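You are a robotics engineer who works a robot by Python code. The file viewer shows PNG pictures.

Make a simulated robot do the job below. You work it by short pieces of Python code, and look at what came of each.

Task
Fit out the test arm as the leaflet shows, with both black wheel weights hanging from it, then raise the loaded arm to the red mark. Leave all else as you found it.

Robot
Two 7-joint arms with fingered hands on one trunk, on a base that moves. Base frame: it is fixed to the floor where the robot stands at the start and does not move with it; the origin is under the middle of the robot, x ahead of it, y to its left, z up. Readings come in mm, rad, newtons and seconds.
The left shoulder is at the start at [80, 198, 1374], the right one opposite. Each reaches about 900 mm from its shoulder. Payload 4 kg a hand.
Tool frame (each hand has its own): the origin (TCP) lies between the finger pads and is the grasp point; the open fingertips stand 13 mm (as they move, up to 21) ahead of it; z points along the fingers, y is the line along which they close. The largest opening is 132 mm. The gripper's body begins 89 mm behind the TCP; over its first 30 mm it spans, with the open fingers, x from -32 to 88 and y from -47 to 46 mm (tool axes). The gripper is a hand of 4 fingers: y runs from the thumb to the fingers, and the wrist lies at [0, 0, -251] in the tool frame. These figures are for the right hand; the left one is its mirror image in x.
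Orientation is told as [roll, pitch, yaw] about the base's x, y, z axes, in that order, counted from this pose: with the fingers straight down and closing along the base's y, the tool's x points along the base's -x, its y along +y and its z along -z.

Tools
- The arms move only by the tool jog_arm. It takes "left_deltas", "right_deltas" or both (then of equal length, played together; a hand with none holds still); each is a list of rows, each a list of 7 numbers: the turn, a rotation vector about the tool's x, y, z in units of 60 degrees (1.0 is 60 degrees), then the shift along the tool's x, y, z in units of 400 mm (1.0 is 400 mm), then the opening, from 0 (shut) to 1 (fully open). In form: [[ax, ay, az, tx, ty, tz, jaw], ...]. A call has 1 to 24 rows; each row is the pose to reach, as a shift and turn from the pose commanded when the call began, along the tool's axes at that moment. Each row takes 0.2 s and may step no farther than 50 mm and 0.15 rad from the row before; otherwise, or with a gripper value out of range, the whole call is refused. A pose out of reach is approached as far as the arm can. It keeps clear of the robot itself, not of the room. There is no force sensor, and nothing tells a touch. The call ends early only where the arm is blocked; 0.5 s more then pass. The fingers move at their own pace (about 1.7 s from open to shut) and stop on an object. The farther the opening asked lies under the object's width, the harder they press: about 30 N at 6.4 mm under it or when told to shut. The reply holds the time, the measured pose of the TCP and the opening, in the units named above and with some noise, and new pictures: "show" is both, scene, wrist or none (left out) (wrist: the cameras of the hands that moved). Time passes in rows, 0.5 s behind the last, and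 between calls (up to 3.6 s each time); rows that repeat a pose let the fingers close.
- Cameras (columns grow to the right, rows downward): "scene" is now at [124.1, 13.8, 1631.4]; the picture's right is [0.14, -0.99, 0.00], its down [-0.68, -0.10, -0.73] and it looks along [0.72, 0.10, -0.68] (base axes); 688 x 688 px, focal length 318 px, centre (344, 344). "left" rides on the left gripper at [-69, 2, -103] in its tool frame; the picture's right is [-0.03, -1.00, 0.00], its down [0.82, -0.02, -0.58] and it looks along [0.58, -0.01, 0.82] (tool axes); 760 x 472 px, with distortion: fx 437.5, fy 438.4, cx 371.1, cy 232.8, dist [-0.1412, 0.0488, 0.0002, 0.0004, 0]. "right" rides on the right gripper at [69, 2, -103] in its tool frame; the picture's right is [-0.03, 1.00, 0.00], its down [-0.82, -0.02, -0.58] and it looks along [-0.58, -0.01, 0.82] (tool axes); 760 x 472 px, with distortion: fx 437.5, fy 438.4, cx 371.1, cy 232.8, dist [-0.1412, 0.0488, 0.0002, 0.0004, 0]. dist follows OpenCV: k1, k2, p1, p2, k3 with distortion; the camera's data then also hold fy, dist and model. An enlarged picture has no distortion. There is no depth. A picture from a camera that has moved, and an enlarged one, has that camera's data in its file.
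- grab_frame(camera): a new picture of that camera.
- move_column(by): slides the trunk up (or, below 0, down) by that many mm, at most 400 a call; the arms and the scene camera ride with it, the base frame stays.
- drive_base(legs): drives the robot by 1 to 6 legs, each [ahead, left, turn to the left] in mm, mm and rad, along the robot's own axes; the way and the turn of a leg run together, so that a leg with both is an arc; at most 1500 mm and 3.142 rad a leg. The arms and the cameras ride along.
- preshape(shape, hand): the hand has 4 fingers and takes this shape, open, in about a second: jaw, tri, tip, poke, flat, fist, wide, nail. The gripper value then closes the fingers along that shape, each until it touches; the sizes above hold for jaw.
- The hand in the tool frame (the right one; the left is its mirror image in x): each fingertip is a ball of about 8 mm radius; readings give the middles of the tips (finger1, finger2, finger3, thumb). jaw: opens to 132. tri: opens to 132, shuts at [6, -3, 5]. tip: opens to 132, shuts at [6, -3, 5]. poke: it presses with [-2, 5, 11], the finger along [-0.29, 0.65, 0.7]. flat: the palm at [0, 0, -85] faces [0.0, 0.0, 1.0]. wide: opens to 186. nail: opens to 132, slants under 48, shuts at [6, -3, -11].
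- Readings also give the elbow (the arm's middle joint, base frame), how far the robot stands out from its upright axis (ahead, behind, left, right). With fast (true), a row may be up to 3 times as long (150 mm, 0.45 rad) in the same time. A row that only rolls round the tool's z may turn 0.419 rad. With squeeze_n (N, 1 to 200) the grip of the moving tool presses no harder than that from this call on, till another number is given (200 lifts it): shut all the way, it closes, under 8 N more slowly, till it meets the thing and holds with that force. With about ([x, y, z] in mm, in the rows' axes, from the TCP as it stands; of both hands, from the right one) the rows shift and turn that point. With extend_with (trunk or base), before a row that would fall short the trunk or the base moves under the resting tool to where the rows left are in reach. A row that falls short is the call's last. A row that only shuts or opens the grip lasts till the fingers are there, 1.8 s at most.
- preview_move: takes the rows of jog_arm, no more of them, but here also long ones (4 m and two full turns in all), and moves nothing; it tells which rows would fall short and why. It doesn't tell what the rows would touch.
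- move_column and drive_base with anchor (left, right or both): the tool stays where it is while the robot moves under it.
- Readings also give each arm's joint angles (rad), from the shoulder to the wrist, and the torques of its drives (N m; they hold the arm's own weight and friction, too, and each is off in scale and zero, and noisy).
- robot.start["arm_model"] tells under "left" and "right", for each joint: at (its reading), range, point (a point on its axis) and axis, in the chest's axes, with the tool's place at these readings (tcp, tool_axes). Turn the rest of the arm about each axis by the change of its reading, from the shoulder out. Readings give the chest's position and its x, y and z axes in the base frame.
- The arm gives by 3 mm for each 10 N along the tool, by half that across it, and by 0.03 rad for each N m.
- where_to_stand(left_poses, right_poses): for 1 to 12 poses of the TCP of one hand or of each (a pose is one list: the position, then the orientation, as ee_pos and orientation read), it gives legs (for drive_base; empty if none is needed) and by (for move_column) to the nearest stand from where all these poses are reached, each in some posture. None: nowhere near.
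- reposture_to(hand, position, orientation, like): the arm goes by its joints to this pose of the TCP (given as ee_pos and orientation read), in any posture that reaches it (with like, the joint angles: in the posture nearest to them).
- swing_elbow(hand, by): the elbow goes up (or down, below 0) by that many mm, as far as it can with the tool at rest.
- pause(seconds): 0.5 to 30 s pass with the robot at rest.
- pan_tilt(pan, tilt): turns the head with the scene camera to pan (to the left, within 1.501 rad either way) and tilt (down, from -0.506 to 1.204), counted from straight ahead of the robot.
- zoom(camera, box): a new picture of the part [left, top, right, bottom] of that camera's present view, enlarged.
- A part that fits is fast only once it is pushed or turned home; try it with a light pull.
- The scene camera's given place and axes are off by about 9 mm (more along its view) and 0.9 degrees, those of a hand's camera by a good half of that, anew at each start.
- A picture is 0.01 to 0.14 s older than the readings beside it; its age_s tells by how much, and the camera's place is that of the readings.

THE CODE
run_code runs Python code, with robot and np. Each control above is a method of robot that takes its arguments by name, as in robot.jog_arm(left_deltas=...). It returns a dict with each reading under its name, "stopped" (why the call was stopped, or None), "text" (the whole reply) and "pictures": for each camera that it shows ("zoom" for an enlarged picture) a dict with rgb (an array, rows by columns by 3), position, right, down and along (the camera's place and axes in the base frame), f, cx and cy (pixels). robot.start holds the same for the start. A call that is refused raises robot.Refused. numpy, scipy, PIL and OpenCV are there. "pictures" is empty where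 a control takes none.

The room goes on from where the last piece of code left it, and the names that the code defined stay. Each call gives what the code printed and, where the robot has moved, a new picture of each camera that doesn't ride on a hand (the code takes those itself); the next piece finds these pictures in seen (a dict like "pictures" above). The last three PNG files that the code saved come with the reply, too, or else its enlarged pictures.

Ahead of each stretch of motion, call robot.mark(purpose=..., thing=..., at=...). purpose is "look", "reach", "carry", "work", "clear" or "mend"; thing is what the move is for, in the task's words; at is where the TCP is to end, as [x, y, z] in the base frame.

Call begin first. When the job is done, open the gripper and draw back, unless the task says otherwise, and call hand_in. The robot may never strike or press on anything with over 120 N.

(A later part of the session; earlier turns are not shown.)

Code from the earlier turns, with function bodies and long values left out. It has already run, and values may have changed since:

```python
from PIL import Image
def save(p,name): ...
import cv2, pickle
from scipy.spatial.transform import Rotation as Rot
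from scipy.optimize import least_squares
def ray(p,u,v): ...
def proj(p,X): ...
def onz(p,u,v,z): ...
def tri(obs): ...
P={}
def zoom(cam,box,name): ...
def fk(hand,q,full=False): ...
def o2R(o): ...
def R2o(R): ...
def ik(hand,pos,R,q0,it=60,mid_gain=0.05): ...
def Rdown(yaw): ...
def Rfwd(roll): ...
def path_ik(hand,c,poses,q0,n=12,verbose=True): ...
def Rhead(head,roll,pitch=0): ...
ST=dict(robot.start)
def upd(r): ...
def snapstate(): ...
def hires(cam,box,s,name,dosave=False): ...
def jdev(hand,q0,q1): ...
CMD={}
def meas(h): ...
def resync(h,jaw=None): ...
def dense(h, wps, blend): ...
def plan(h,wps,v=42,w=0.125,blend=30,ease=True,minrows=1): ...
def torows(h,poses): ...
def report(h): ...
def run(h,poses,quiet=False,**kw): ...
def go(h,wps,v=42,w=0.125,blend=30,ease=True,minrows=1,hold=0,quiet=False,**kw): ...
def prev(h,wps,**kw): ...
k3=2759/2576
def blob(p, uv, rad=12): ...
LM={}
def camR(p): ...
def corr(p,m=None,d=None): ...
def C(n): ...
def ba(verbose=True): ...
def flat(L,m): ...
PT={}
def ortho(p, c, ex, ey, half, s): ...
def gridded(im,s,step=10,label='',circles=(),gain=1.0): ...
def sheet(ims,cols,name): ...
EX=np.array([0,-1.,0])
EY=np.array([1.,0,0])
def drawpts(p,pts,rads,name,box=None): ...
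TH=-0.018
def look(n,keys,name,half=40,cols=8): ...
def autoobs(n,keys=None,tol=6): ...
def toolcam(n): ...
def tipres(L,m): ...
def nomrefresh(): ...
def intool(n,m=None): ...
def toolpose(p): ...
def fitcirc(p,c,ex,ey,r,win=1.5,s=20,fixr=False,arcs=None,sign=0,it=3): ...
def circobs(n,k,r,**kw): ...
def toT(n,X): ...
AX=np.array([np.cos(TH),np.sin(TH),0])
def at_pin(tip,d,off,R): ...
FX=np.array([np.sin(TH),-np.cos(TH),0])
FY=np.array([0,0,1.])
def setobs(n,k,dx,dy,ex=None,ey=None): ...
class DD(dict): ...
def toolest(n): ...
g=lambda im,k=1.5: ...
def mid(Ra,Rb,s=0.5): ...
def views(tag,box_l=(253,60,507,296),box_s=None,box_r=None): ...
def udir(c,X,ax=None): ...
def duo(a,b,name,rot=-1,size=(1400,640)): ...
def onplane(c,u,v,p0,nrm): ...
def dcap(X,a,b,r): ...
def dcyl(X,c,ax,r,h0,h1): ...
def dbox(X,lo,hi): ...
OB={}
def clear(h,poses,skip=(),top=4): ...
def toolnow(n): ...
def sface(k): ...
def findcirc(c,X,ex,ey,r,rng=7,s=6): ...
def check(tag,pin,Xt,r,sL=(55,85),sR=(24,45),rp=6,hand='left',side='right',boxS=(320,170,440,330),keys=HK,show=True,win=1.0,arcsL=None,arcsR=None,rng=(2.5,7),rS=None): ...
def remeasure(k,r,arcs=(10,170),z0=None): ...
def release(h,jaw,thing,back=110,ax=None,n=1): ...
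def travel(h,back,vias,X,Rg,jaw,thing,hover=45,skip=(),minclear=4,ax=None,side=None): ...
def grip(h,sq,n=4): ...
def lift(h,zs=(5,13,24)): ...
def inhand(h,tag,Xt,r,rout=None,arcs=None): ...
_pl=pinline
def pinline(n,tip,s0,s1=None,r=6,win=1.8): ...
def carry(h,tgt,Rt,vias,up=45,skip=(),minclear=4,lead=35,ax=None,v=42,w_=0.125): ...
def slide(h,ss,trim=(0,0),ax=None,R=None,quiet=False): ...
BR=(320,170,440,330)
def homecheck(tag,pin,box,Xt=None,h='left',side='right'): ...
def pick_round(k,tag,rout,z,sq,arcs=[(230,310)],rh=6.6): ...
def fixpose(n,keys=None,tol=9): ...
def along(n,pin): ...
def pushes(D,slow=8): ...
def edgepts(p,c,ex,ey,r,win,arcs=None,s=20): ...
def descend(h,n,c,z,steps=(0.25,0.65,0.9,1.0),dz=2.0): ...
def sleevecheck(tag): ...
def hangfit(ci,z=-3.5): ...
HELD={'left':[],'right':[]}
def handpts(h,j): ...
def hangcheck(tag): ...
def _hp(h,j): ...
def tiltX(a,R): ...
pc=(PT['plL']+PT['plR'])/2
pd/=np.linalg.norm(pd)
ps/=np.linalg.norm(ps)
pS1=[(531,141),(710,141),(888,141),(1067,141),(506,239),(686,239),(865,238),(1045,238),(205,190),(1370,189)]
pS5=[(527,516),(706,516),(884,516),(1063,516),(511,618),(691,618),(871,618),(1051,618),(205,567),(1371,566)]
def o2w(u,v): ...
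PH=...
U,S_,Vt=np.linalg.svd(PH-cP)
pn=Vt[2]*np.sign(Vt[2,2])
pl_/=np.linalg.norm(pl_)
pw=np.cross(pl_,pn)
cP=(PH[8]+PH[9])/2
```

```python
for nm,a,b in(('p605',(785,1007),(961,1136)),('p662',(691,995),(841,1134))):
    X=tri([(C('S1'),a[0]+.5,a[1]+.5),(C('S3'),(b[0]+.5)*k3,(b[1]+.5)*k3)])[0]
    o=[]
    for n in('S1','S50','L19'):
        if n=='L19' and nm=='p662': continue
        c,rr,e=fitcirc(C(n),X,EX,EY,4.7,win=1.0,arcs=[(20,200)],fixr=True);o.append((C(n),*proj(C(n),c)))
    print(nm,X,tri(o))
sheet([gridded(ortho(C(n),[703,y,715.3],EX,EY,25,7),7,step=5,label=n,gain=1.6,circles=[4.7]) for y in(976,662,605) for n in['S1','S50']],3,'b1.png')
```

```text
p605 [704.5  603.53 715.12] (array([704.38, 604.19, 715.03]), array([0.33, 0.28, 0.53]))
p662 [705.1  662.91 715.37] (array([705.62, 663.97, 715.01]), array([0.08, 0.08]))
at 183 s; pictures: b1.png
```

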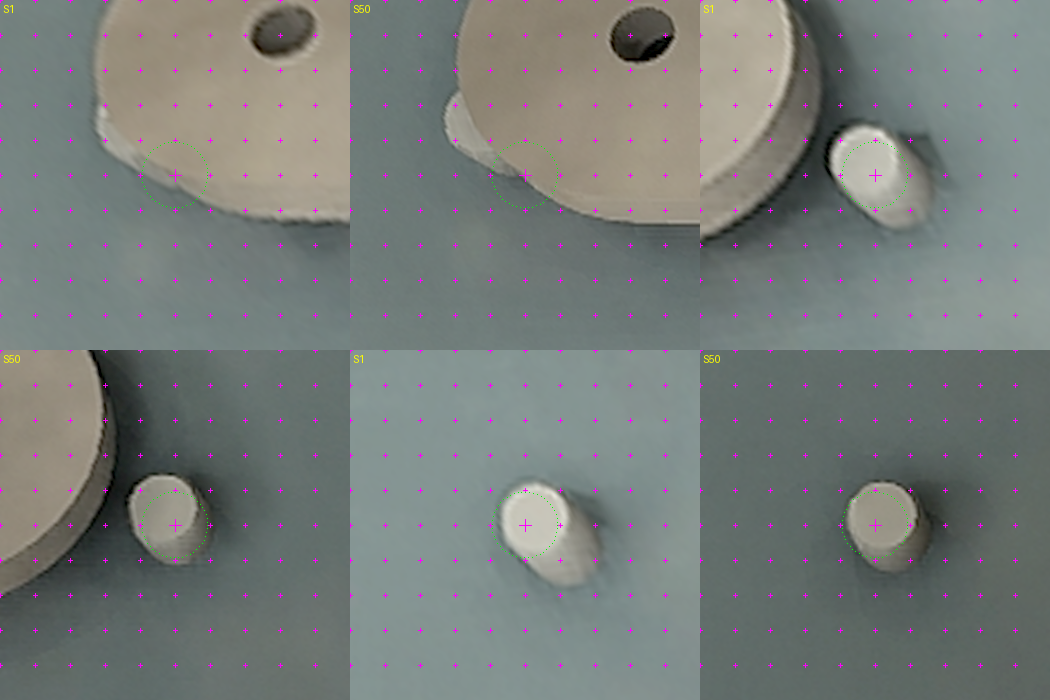

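```python
RPk=Rdown(np.pi/2-0.020)
OB['plate']=lambda X:dbox(X,[693,671,700],[744,983,722])
release('left',0.17,'brass bush on the right pin',back=55)
XP=np.array([710.5,827,721.0])
travel('left',55,[([745,480,900],0.6)],XP,RPk,0.535,'cover plate (step 7)',hover=35,skip=('hanger',))
hires('left',[190,0,570,472],2,'L51');hires('right',list(BR),6,'R51')
def platefit(n,c0,R3,holes=None,frame=None,verbose=True):
    # small holes of the plate in picture n, on the plane through c0 with axes R3=(long,wide,normal)
    cam=C(n) if frame is None else frame;out=[]
    for a,b in holes or [(20,12.8),(-20,12.8),(-60,12.8),(20,-12.8),(-20,-12.8),(-60,-12.8)]:
        X=c0+R3@[a,b,0];c=findcirc(cam,X,R3[:,0],R3[:,1],2.9,4.5);c,rr,e=fitcirc(cam,c,R3[:,0],R3[:,1],2.9,win=0.6);out.append((a,b,proj(cam,c),rr,e,R3.T@(c-X)))
        if verbose: print((a,b),'off',out[-1][-1],'r %.2f e %.2f'%(rr,e))
    return out
def pnp(cam,obs,c0,R3):
    ok=[o for o in obs if o[4]<0.06];M=np.array([[o[0],o[1],0] for o in ok]);uv=np.array([o[2] for o in ok])
    f=lambda x:(proj(cam,c0+x[:3]+M@(Rot.from_rotvec(x[3:]).as_matrix()@R3).T)-uv).ravel()
    s=least_squares(f,np.zeros(6),x_scale=[1,1,1,.01,.01,.01],loss='soft_l1');return c0+s.x[:3],Rot.from_rotvec(s.x[3:]).as_matrix()@R3,np.abs(s.fun).max(),len(ok)
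R3=np.stack([pl_,pw,pn],1);ob=platefit('L51',cP,R3);print(pnp(C('L51'),ob,cP,R3),toolpose(P['L51'])[0])
duo('L51','R51','b1.png',size=(1300,640))
```

```text
clearance: ['pinR 7 (tip, row 0)', 'plate 22 (tip, row 20)', 'perf 31 (tip, row 20)', 'dR 35 (tip, row 0)']
21 rows; every row is in reach
left fingertips at the last pose, as now bent (base frame): [[694.0, 846.0, 752.0], [692.0, 810.0, 752.0], [732.0, 809.0, 752.0], [732.0, 845.0, 752.0]]
left t=190.4 pos [711.4 827.9 757.8] ori [ 0.   -0.    1.54] grip 70.7 | meas-cmd [0.9 0.9 1.8] mrad [ 1.05  1.98 -5.8 ] q [ 0.5  -0.12  0.72  1.3   2.2   2.44 -1.47]
(20, 12.8) off [ 1.51 -0.65  0.  ] r 2.83 e 0.02
(-20, 12.8) off [ 1.53 -0.57 -0.  ] r 2.80 e 0.02
(-60, 12.8) off [ 1.7 -0.5 -0. ] r 2.76 e 0.02
(20, -12.8) off [ 1.38 -1.01 -0.  ] r 2.85 e 0.02
(-20, -12.8) off [ 1.36 -0.92 -0.  ] r 2.83 e 0.02
(-60, -12.8) off [ 1.49 -0.85 -0.  ] r 2.77 e 0.02
(array([717.53, 829.16, 721.06]), array([[ 0.02,  0.98,  0.22],
       [ 1.  , -0.01, -0.02],
       [ 0.02, -0.22,  0.98]]), np.float64(0.5023510053640052), 6) [710.85 827.27 758.17]
at 190 s; pictures: scene, b1.png
```

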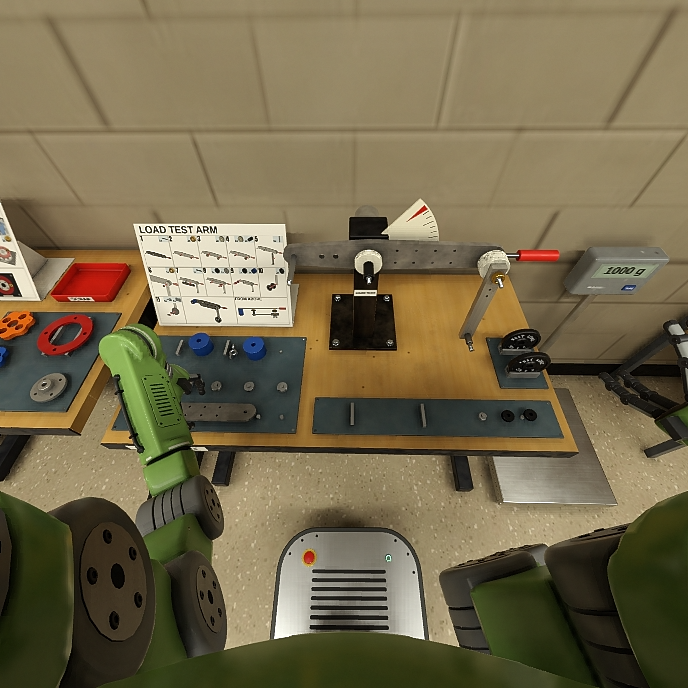

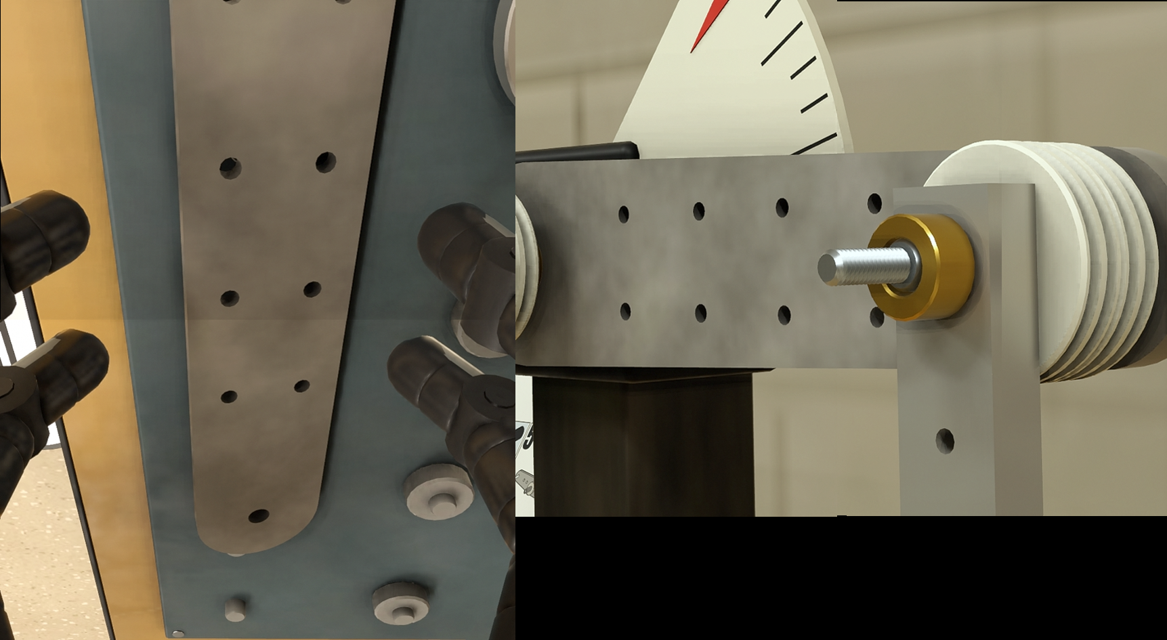

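```python
p0,R,j=CMD['left'];p0=p0+[0,0.5,0]
run('left',[(np.r_[p0[:2],z],R,j) for z in(746,730,722,718.8)],quiet=True)
robot.mark(purpose='work',thing='draw the tilted cover plate level onto its pegs so it can be gripped',at=[698,827,721])
p1=CMD['left'][0]
run('left',[(p1-[d,0,0],R,j) for d in(3,6,9,11.5,13)])
hires('left',[190,0,570,472],2,'L52')
c1=cP+[-8,1.5,0];ob=platefit('L52',c1,R3);print(pnp(C('L52'),ob,c1,R3),toolpose(P['L52'])[0])
save(P['L52'],'b1.png')
```

```text
left t=192.9 pos [700.5 827.2 720. ] ori [-0.   -0.    1.55] grip 72.1 | meas-cmd [ 3.  -0.3  1.2] mrad [ 1.95 -2.04 -4.8 ] q [ 0.52 -0.12  0.61  1.33  2.31  2.29 -1.38]
(20, 12.8) off [-2.47  3.88 -0.  ] r 2.91 e 0.03
(-20, 12.8) off [-3.26  4.14 -0.  ] r 2.87 e 0.05
(-60, 12.8) off [-4.05  4.41 -0.  ] r 2.81 e 0.09
(20, -12.8) off [-3.51  3.36  0.  ] r 2.96 e 0.02
(-20, -12.8) off [-4.97  3.65 -0.  ] r 2.93 e 0.06
(-60, -12.8) off [-5.89  4.03  0.  ] r 2.63 e 0.06
(array([713.4 , 827.68, 722.63]), array([[ 0.01,  0.96,  0.27],
       [ 1.  , -0.01, -0.02],
       [ 0.02, -0.27,  0.96]]), np.float64(0.3910744732773992), 5) [700.44 826.67 722.03]
at 193 s; pictures: scene, b1.png
```

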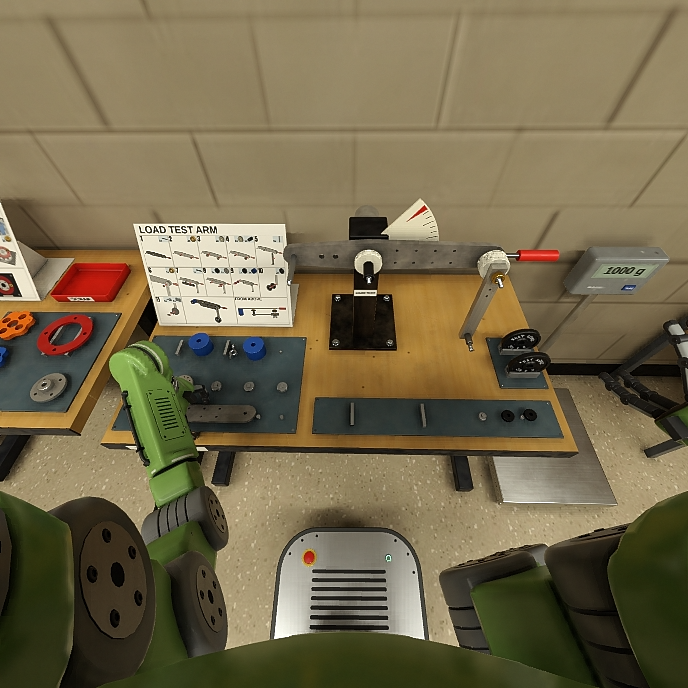

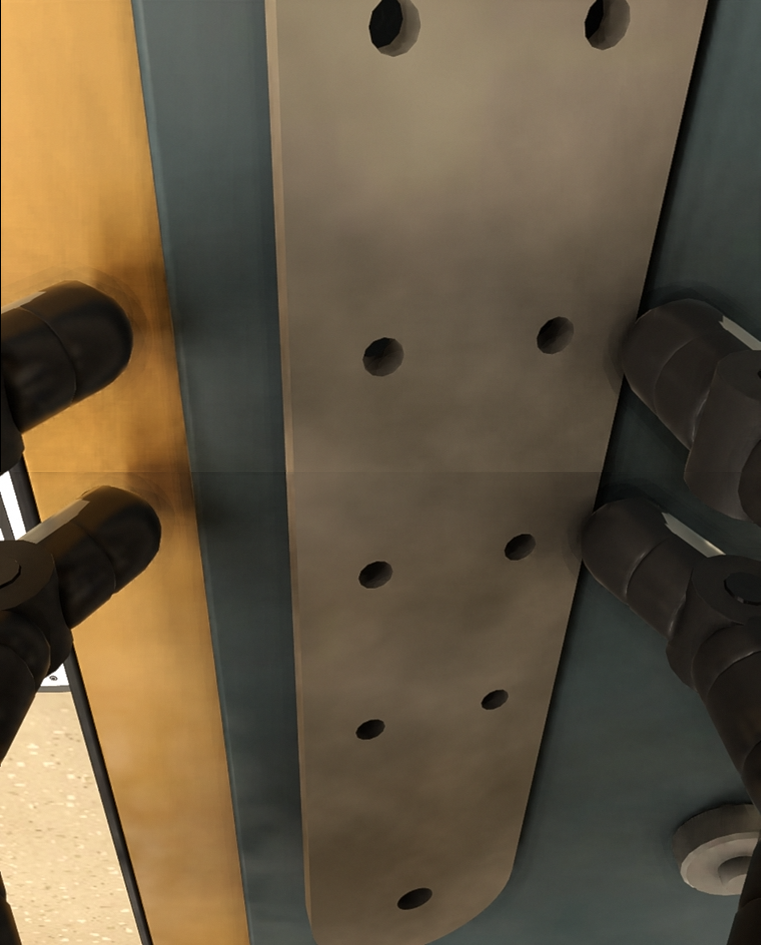

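```python
p1=CMD['left'][0]
run('left',[(p1-[d,0,0],R,j) for d in(2,3.6,4.7,4.7)]+[(p1+[d,0,z],R,j) for d,z in((-2,0.3),(2,0.8),(6,1.2),(7.5,1.2))])
hires('left',[190,0,570,472],2,'L53');save(P['L53'],'b1.png')
R3l=np.stack([pl_,np.cross(pl_,[0,0,1.]),[0,0,1.]],1)
c1=np.array([707.5,827.8,721.0]);ob=platefit('L53',c1,R3l);print(pnp(C('L53'),ob,c1,R3l),toolpose(P['L53'])[0])
```

```text
left t=194.8 pos [707.6 828.  719.9] ori [ 0.   -0.    1.54] grip 69.3 | meas-cmd [ 2.6  0.5 -0.1] mrad [ 2.07  2.95 -5.79] q [ 0.51 -0.09  0.6   1.31  2.31  2.29 -1.37]
(20, 12.8) off [ 0.35 -1.79 -0.  ] r 2.86 e 0.02
(-20, 12.8) off [ 0.67 -1.51 -0.  ] r 2.82 e 0.02
(-60, 12.8) off [ 1.03 -1.21 -0.  ] r 2.77 e 0.02
(20, -12.8) off [ 0.37 -2.05 -0.  ] r 2.83 e 0.02
(-20, -12.8) off [ 0.86 -1.73 -0.  ] r 2.79 e 0.02
(-60, -12.8) off [ 1.38 -1.4  -0.  ] r 2.73 e 0.02
(array([705.71, 828.77, 721.7 ]), array([[ 0.01,  1.  , -0.02],
       [ 1.  , -0.01, -0.02],
       [ 0.02,  0.02,  1.  ]]), np.float64(0.7522509220425491), 6) [707.55 827.68 721.76]
at 195 s; pictures: scene, b1.png
```

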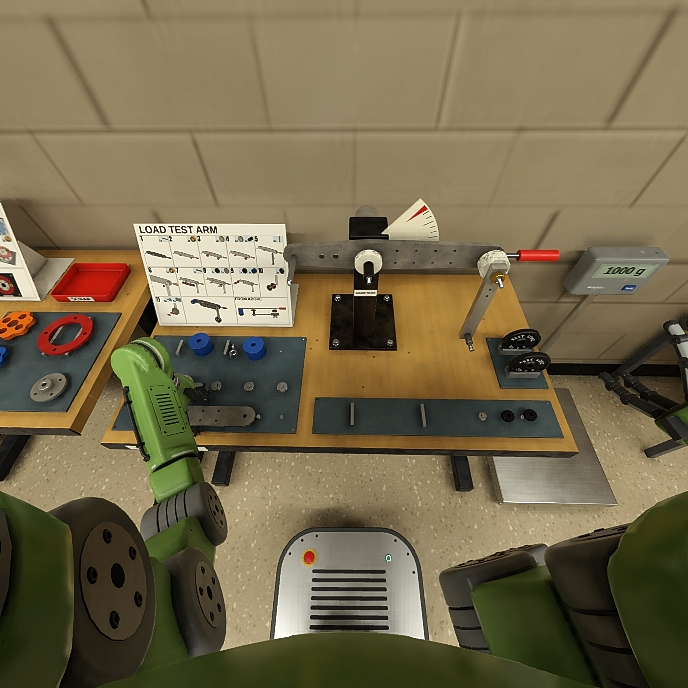

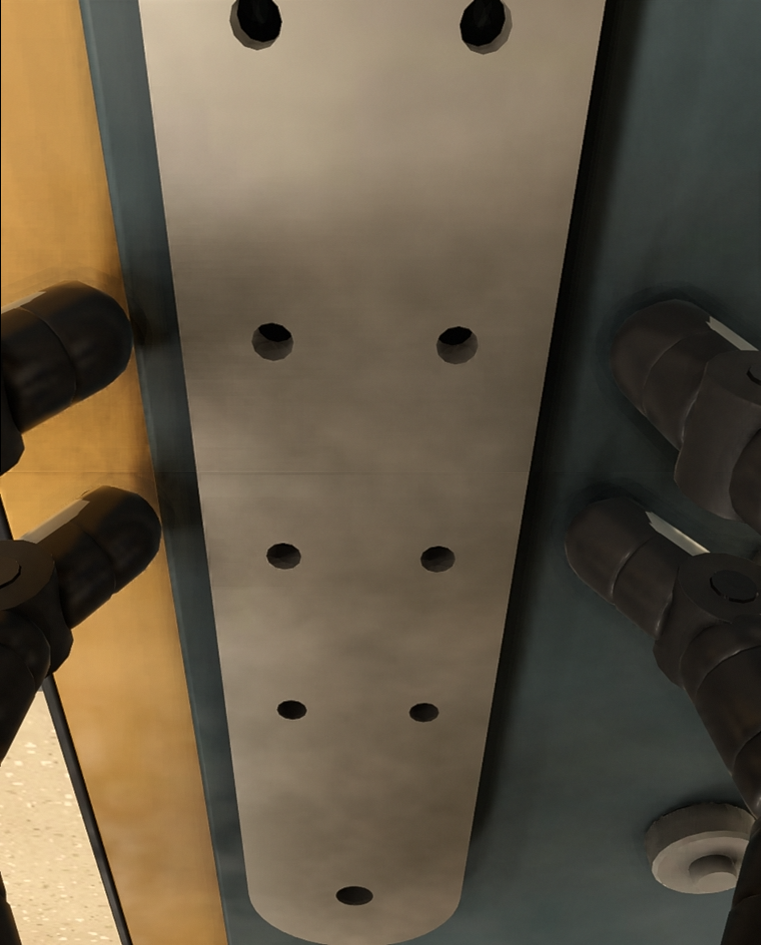

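```python
robot.mark(purpose='reach',thing='cover plate (step 7)',at=[706,828,723])
p1=CMD['left'][0]+[-1.2,0.8,2.2];RPk=Rdown(np.pi/2-0.008)
run('left',[(p1,RPk,j),(p1,RPk,0.46)],quiet=True)
grip('left',30,5)
robot.mark(purpose='carry',thing='cover plate onto both pins (step 7)',at=[858,262,1031])
lift('left',(3,9,17,22))
hires('left',[190,0,570,472],2,'L54');save(P['L54'],'b1.png')
R3t=np.array([[-1.,0,0],[0,-1,0],[0,0,-1]]).T; R3t=np.stack([[-1.,0,0],[0,-1,0],[0,0,-1.]],1);R3t[:,1]=np.cross(R3t[:,0],R3t[:,2])
c1=np.array([0,0.7,2.0]);ob=platefit('L54',c1,R3t,frame=intool('L54'));print(pnp(intool('L54'),ob,c1,R3t),ST['left_fingertips'],ST['left_joint torques'])
```

```text
left t=198.3 pos [705.1 827.9 722.6] ori [ 0.   -0.    1.55] grip 47.1 | meas-cmd [ 1.3 -0.4  0.4] mrad [  1.01   0.99 -10.8 ] q [ 0.51 -0.1   0.61  1.31  2.29  2.31 -1.37]
[[-18.4, 30.4, 4.0], [18.1, 31.7, 5.0], [18.5, -30.0, 3.8], [-19.1, -30.5, 3.2]]
(20, 12.8) off [ 0.09 -0.3   0.  ] r 2.84 e 0.02
(-20, 12.8) off [ 0.45 -0.06  0.  ] r 2.82 e 0.02
(-60, 12.8) off [0.65 0.18 0.  ] r 2.78 e 0.02
(20, -12.8) off [ 0.1 -0.4  0. ] r 2.85 e 0.02
(-20, -12.8) off [ 0.51 -0.2   0.  ] r 2.80 e 0.02
(-60, -12.8) off [0.79 0.03 0.  ] r 2.73 e 0.02
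(array([-0.35,  0.96,  1.79]), array([[-1.  , -0.01,  0.01],
       [ 0.01, -1.  ,  0.01],
       [-0.01, -0.01, -1.  ]]), np.float64(0.7136930536049704), 6) [[-18.4, 30.4, 4.0], [18.1, 31.7, 5.0], [18.5, -30.0, 3.8], [-19.1, -30.5, 3.2]] [0.19, 13.74, 11.37, 4.27, 0.01, -0.14, 0.04]
at 200 s; pictures: scene, b1.png
```

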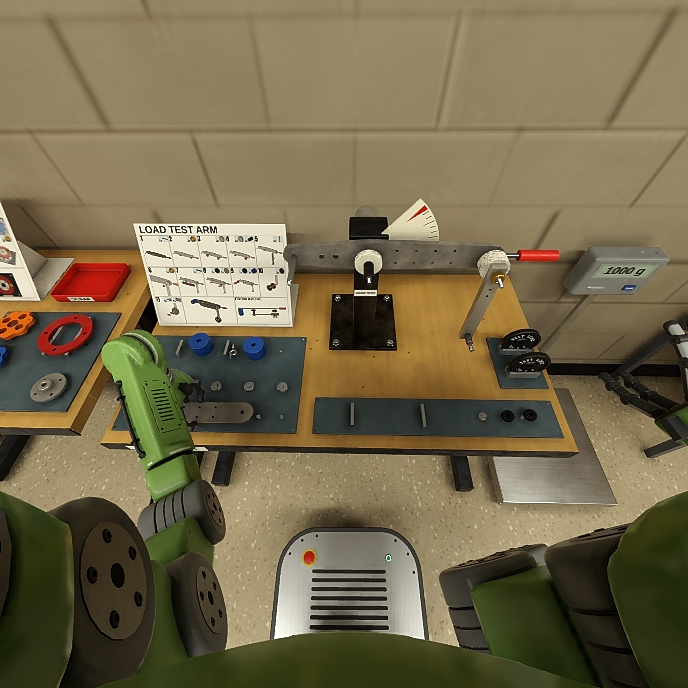

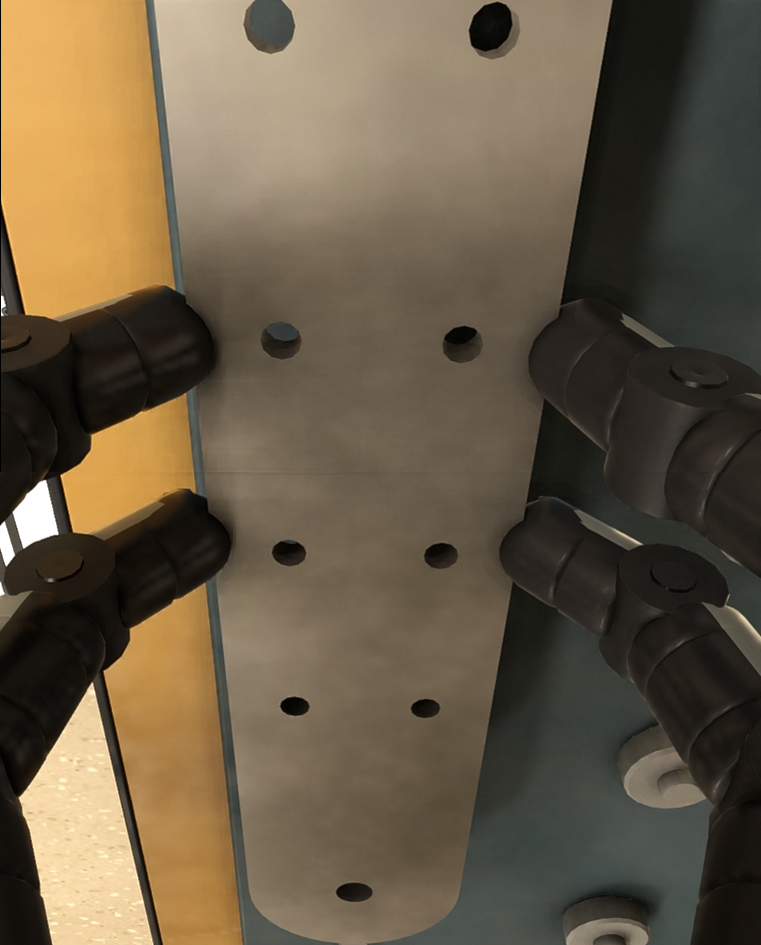

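```python
del OB['plate']
HELD['left']=[([x,y,4.8],4) for x in np.linspace(-151,151,13) for y in(-22,0,22)]
RPi=Rhead(TH+0.005,-np.pi/2+0.0055,0.0)
RPn=Rhead(TH,-np.pi/2+0.0055)
tgt=at_pin(LM['tR'],-9,[129.4,0.2,7.8],RPn)+[1.0,0.5,-2]
carry('left',tgt,RPi,[([735,560,900],0.55)],up=50,lead=30,v=38,w_=0.11)
def platecheck(tag,show=True):
    nH,nV,nZ='H'+tag,'V'+tag,'Z'+tag
    hires('left',[253,315,507,472],3,nH);hires('right',[320,200,440,430],6,nV);hires('scene',[345,245,517,322],9,nZ)
    t,R=toolpose(P[nH]);ims=[];E={}
    for pin,Xt,ss in(('tR',[129.4,0.2,1.8],None),('tM',[-130,1.7,1.8],None)):
        X=t+R@Xt;s=(X-LM[pin])@AX;res=[]
        for n in(nV,nZ):
            c=findcirc(C(n),X,FX,FY,4.4,7 if n==nV else 4);c,rr,e=fitcirc(C(n),c,FX,FY,4.4,win=0.6);u=udir(C(n),LM[pin])
            d=PREF[(n[0],pin)](n);res.append((u[1:],(c-LM[pin])@u-d))
            print(pin,n,'s %.1f r %.2f e %.2f'%(s,rr,e),'HOLE-PIN %.2f'%res[-1][1],'pin %.2f'%d,u)
            ims.append(gridded(ortho(C(n),c,FX,FY,10,10),10,step=5,circles=[rr],gain=1.3,label=pin+n))
        E[pin]=np.linalg.solve([a for a,b in res],[b for a,b in res]);print(pin,'dy,dz',E[pin])
    print('axis',1000*R[:,2]@np.stack([-FX,FY],1))
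    if show:
        a=np.concatenate(ims,1);b=g(np.rot90(P[nV]['rgb'],-1),1.2);z=g(P[nZ]['rgb'],1.2)
        b=cv2.resize(b,None,fx=1200/b.shape[1],fy=1200/b.shape[1],interpolation=cv2.INTER_AREA);z=cv2.resize(z,None,fx=1200/z.shape[1],fy=1200/z.shape[1],interpolation=cv2.INTER_AREA)
        Image.fromarray(np.concatenate([np.pad(i,((0,0),(0,1200-i.shape[1]),(0,0))) for i in(a,b[b.shape[0]//5:-b.shape[0]//5],z)],0)).save('c%s.png'%tag)
    return E
PREF={('V','tR'):lambda n:_pl(n,LM['tR'],24,31,12,2.5)[0],('Z','tR'):lambda n:_pl(n,LM['tR'],54,62,29,2.5)[0],('V','tM'):lambda n:_pl(n,LM['tM'],35,52,11,2.5)[0],('Z','tM'):lambda n:_pl(n,LM['tM'],28,48,11,2.5)[0]}
E=platecheck('55')
```

```text
clearance: ['pinR 6 (held, row 19)', 'pinM 16 (held, row 19)', 'slv 31 (held, row 19)', 'hanger 40 (held, row 19)']
20 rows; every row is in reach
left fingertips at the last pose, as now bent (base frame): [[831.0, 281.0, 1001.0], [831.0, 245.0, 1001.0], [830.0, 245.0, 1062.0], [831.0, 281.0, 1062.0]]
left t=205.5 pos [ 823.7  264.  1033.3] ori [-1.57 -0.01  1.55] grip 47.1 | meas-cmd [-3.46  1.27  3.63] mrad [ 1.58  4.77 -6.77] q [-1.03  0.18  0.26  1.61  1.5   1.28  0.66]
tR V55 s -18.2 r 4.48 e 0.02 HOLE-PIN 2.86 pin -1.02 [0.   0.02 1.  ]
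tR Z55 s -18.2 r 4.51 e 0.03 HOLE-PIN -1.66 pin 0.28 [ 0.02  0.84 -0.54]
tR dy,dz [-0.12  2.86]
tM V55 s -25.8 r 4.36 e 0.04 HOLE-PIN 3.11 pin 0.02 [0.   0.01 1.  ]
tM Z55 s -25.8 r 4.50 e 0.02 HOLE-PIN -0.49 pin 0.02 [ 0.02  1.   -0.07]
tM dy,dz [-0.27  3.11]
axis [-1.38 -4.42]
at 206 s; pictures: scene, c55.png
```

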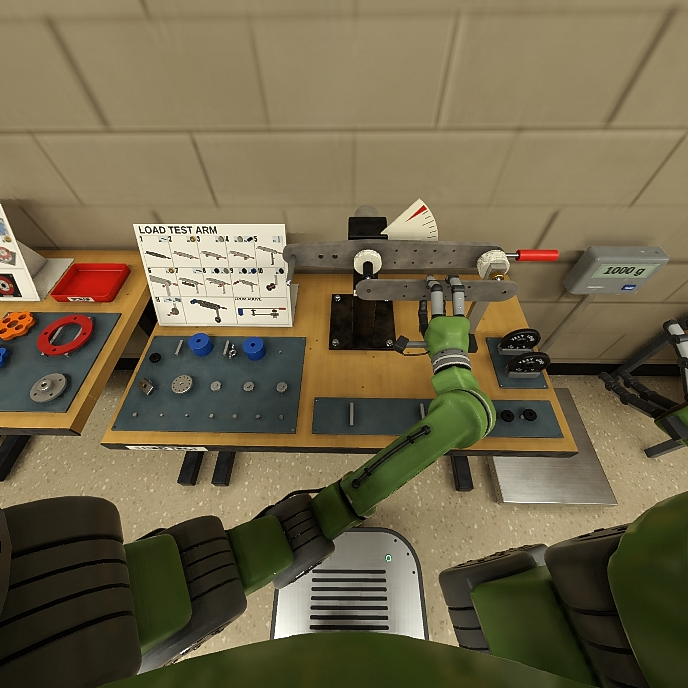

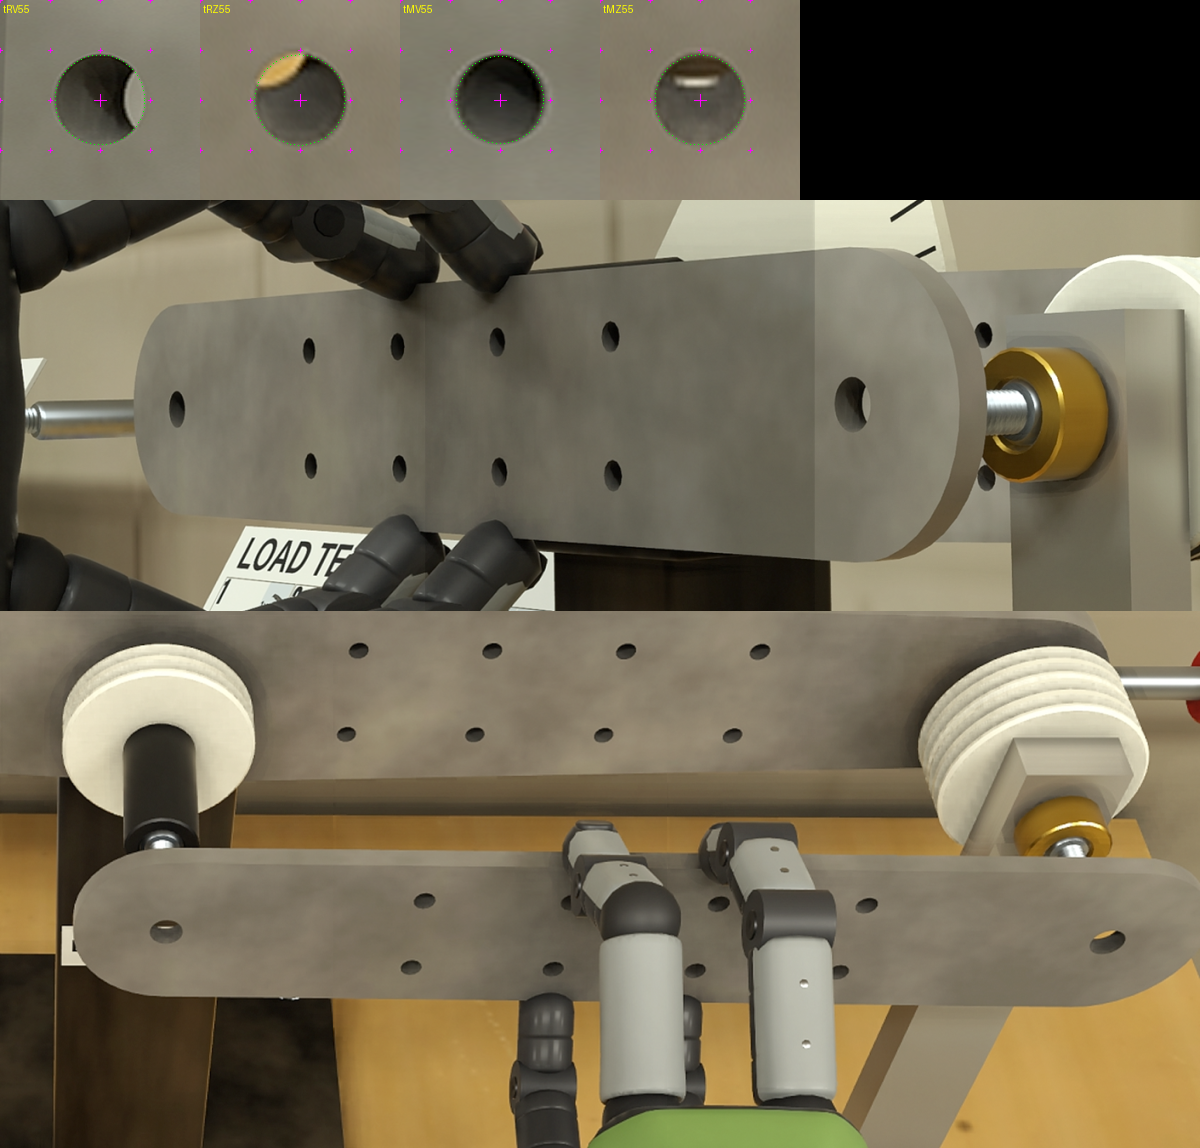

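```python
slide('left',(2,5,7.5,8.5),trim=(0,-2.7))
E=platecheck('56',show=False)
```

```text
left t=206.5 pos [ 834.4  263.  1030.3] ori [-1.57 -0.01  1.55] grip 47.1 | meas-cmd [-1.26  0.43  3.33] mrad [ 3.45 -3.26 -5.82] q [-1.02  0.2   0.24  1.58  1.5   1.24  0.69]
tR V56 s -6.7 r 4.48 e 0.02 HOLE-PIN -0.68 pin -1.02 [0.   0.02 1.  ]
tR Z56 s -6.7 r 4.50 e 0.03 HOLE-PIN 0.09 pin 0.24 [ 0.02  0.84 -0.54]
tR dy,dz [-0.34 -0.68]
tM V56 s -15.0 r 4.35 e 0.05 HOLE-PIN 0.02 pin -0.28 [0.   0.01 1.  ]
tM Z56 s -15.0 r 4.48 e 0.02 HOLE-PIN -0.51 pin 0.02 [ 0.02  1.   -0.07]
tM dy,dz [-0.51  0.03]
axis [1.31 4.87]
at 207 s; pictures: scene, 598_zoom.png, 599_zoom.png, 600_zoom.png
```

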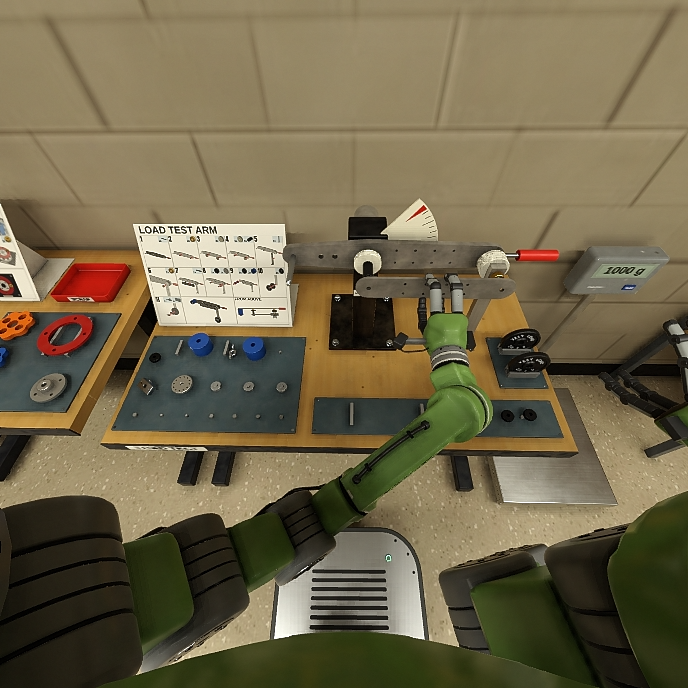

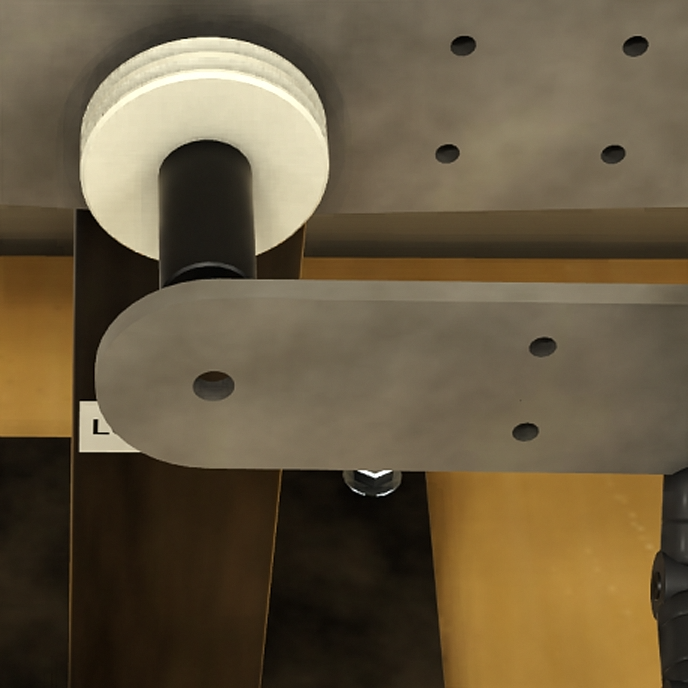

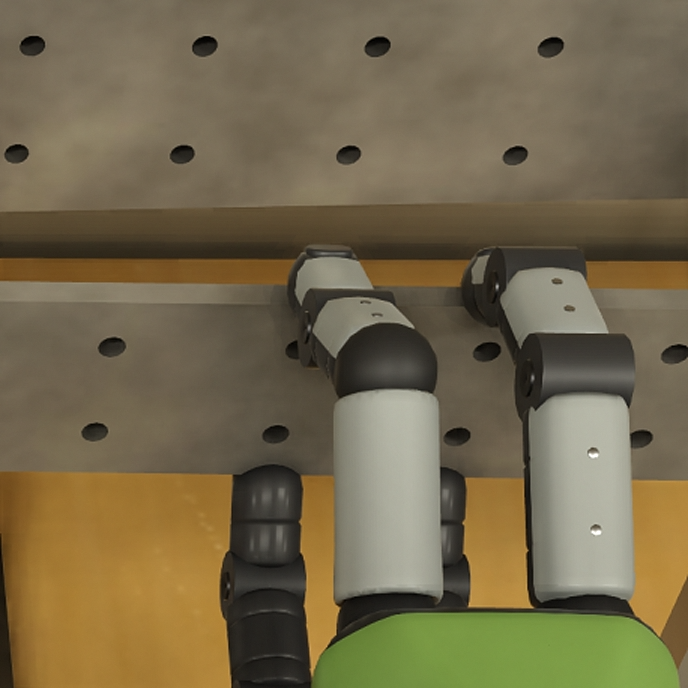

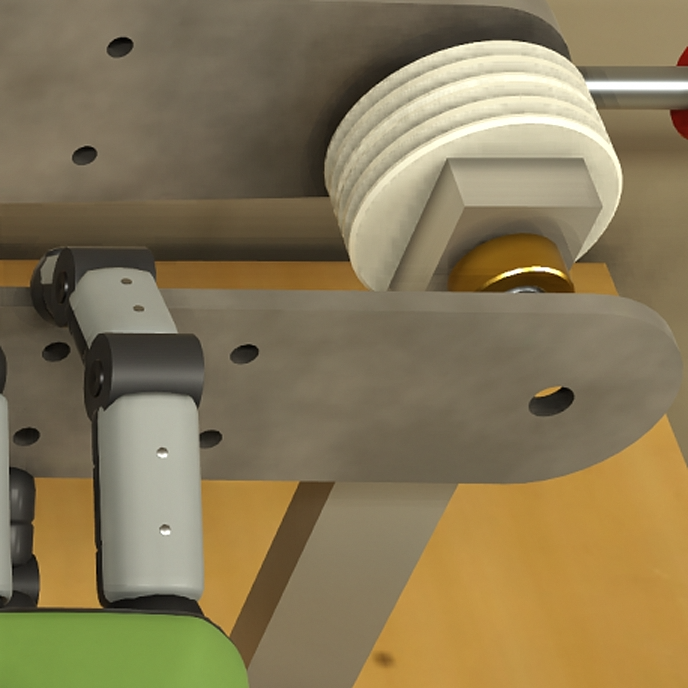

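```python
RPi=Rot.from_rotvec(-0.0025*AX).as_matrix()@RPi
slide('left',(0.3,1.5,3.5,6,8.5,11,13.5,15.5),trim=(0.4,0.65),R=RPi)
def plateview(tag):
    hires('right',[320,200,440,430],6,'V'+tag);hires('scene',[345,245,517,322],9,'Z'+tag);hires('left',[190,0,570,472],2,'H'+tag)
    b=g(np.rot90(P['V'+tag]['rgb'],-1),1.2);z=g(P['Z'+tag]['rgb'],1.2)
    b=cv2.resize(b,None,fx=1200/b.shape[1],fy=1200/b.shape[1],interpolation=cv2.INTER_AREA);z=cv2.resize(z,None,fx=1200/z.shape[1],fy=1200/z.shape[1],interpolation=cv2.INTER_AREA)
    Image.fromarray(np.concatenate([b[b.shape[0]//5:-b.shape[0]//5],z[:430]],0)).save('c%s.png'%tag)
    ci=intool('H'+tag);c1=np.array([0,0.7,2.0]);print(pnp(ci,platefit(None,c1,R3t,frame=ci,verbose=False),c1,R3t));print('TCP s',(toolnow('H'+tag)[0]-LM['tR'])@AX)
plateview('57')
```

```text
left t=208.4 pos [ 849.4  264.5 1030.1] ori [-1.57 -0.01  1.55] grip 47.1 | meas-cmd [-1.75  1.81  2.48] mrad [ 3.95 -3.28 -7.81] q [-0.98  0.23  0.24  1.55  1.52  1.21  0.71]
(array([-0.63,  1.11,  2.24]), array([[-1.  , -0.01,  0.  ],
       [ 0.01, -1.  ,  0.01],
       [-0.  , -0.01, -1.  ]]), np.float64(0.6015483113841924), 6)
TCP s 6.214537252687295
at 208 s; pictures: scene, c57.png
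```

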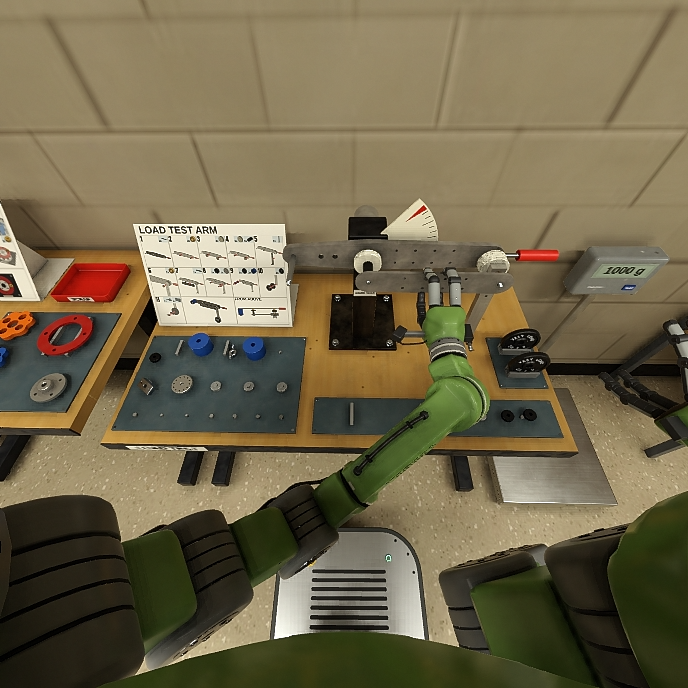

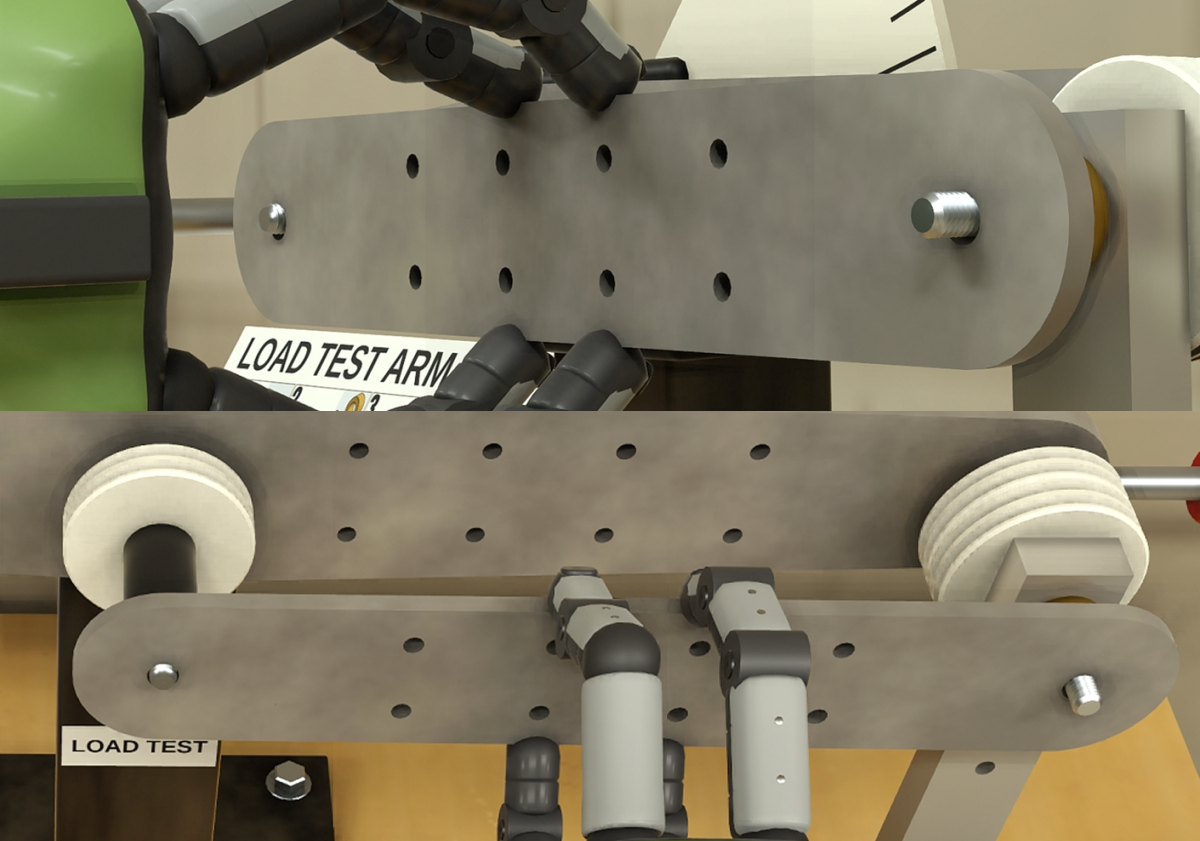

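```python
slide('left',(2,5,8,10,10),trim=(-0.2,0.3))
plateview('58')
```

```text
left t=209.7 pos [ 855.   262.3 1030.1] ori [-1.57 -0.01  1.55] grip 47.2 | meas-cmd [-6.15 -0.01  2.18] mrad [ 3.95 -3.28 -5.81] q [-0.97  0.25  0.23  1.53  1.53  1.2   0.72]
(array([-0.69,  1.05,  1.63]), array([[-1.  , -0.01,  0.01],
       [ 0.01, -1.  ,  0.  ],
       [-0.01, -0.  , -1.  ]]), np.float64(0.6069104220359804), 6)
TCP s 11.82949102356702
at 210 s; pictures: scene, c58.png
```

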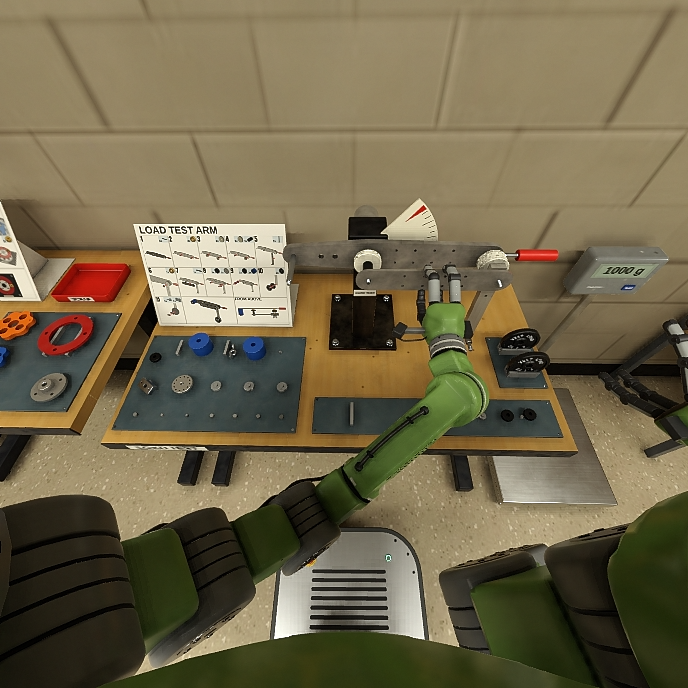

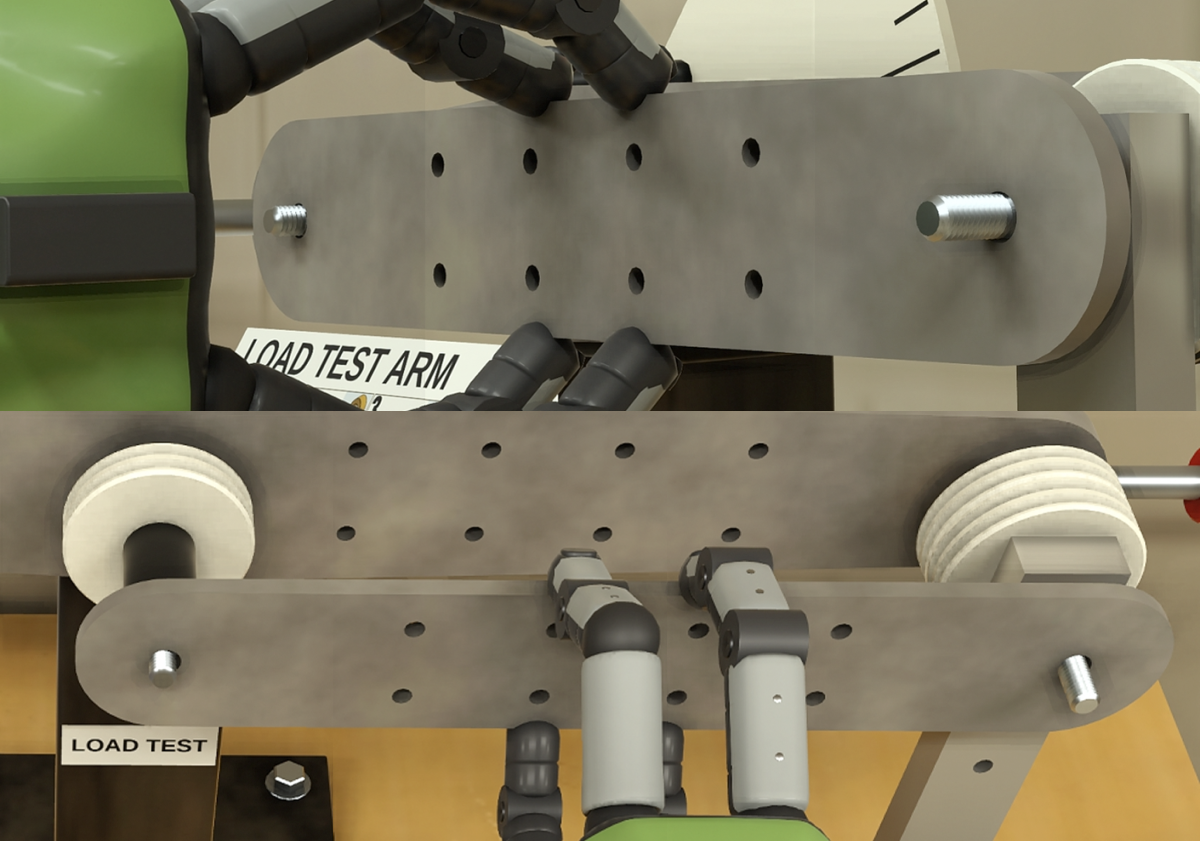

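```python
HELD['left']=[]
OB['cover']=lambda X:dbox(X,[855,105,1004],[866,418,1057])
RQ=Rdown(2.0)
clear('left',[(np.r_[PT['perf'][:2],725],RQ,0.44)],top=3)
release('left',0.52,'cover plate on the pins',back=50)
travel('left',50,[([740,580,900],0.6)],np.r_[PT['perf'][:2],725],RQ,0.44,'perforated disc (step 8)',hover=40,skip=('cover',))
hires('right',[320,200,440,430],6,'V59');hires('scene',[345,245,517,322],9,'Z59');hires('left',[190,0,570,354],2,'L59')
def s_of(n,pin,r,sg,arcs=None,rng=4,ref=None):
    c=C(n);X=LM[pin]+sg*AX
    if arcs is None: X=findcirc(c,X,FX,FY,r,rng)
    X,rr,e=fitcirc(c,X,FX,FY,r,win=0.9 if arcs is None else 2.0,arcs=arcs,fixr=arcs is not None)
    o,d=ray(c,*proj(c,X));A=np.stack([AX,-d],1);s,_=np.linalg.lstsq(A,o-LM[pin],rcond=None)[0];return s,rr,e
for n in['R33','R51']: print(n,'tip',s_of(n,'tR',2.8,0),'shoulder',s_of(n,'tR',5.3,21,arcs=[(-70,70)]))
print('V59 R tip',s_of('V59','tR',2.8,0),'plate',s_of('V59','tR',4.5,14.5,arcs=[(-70,70)]))
print('R39 M tip',s_of('R39','tM',2.8,0,rng=6),'sleeve end',s_of('R39','tM',10.4,15,arcs=[(100,260)]))
b=g(np.rot90(P['V59']['rgb'],-1),1.2);b=cv2.resize(b,None,fx=1200/b.shape[1],fy=1200/b.shape[1],interpolation=cv2.INTER_AREA)
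Image.fromarray(np.concatenate([b[b.shape[0]//5:-b.shape[0]//5],np.pad(g(P['L59']['rgb'],1.2)[120:560],((0,0),(0,440),(0,0)))[:,:1200]],0)).save('b1.png')
```

```text
clearance: ['table 5 (tip, row 0)', 'perf 6 (tip, row 0)', 'blue1 40 (pip, row 0)']
clearance: ['perf 31 (tip, row 17)', 'pinM 42 (tip, row 3)', 'table 45 (tip, row 17)', 'blue1 53 (tip, row 17)']
18 rows; every row is in reach
left fingertips at the last pose, as now bent (base frame): [[751.0, 881.0, 761.0], [766.0, 849.0, 761.0], [843.0, 883.0, 761.0], [828.0, 916.0, 762.0]]
left t=215.5 pos [794.5 884.6 768.5] ori [0.01 0.   1.99] grip 58.5 | meas-cmd [0.3 2.5 3.5] mrad [-4.8   3.31 -7.01] q [ 0.52  0.34  0.48  1.01  2.3   2.31 -0.95]
R33 tip (np.float64(2.026800090764428), np.float64(2.918760588364234), 0.017759286342270753) shoulder (np.float64(22.374066165440137), 5.3, 0.10761875512545149)
R51 tip (np.float64(1.549116497086412), np.float64(2.931401670649904), 0.019976893156406828) shoulder (np.float64(21.43386694473576), 5.3, 0.10653244031815046)
V59 R tip (np.float64(0.23239256226739677), np.float64(2.955353735216358), 0.01873791279756465) plate (np.float64(15.382163140415358), 4.5, 0.029699325832314827)
R39 M tip (np.float64(3.093557938576312), np.float64(2.9525620081704727), 0.05927031186870613) sleeve end (np.float64(14.646281966507095), 10.4, 0.03163007731754463)
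at 215 s; pictures: scene, b1.png
```

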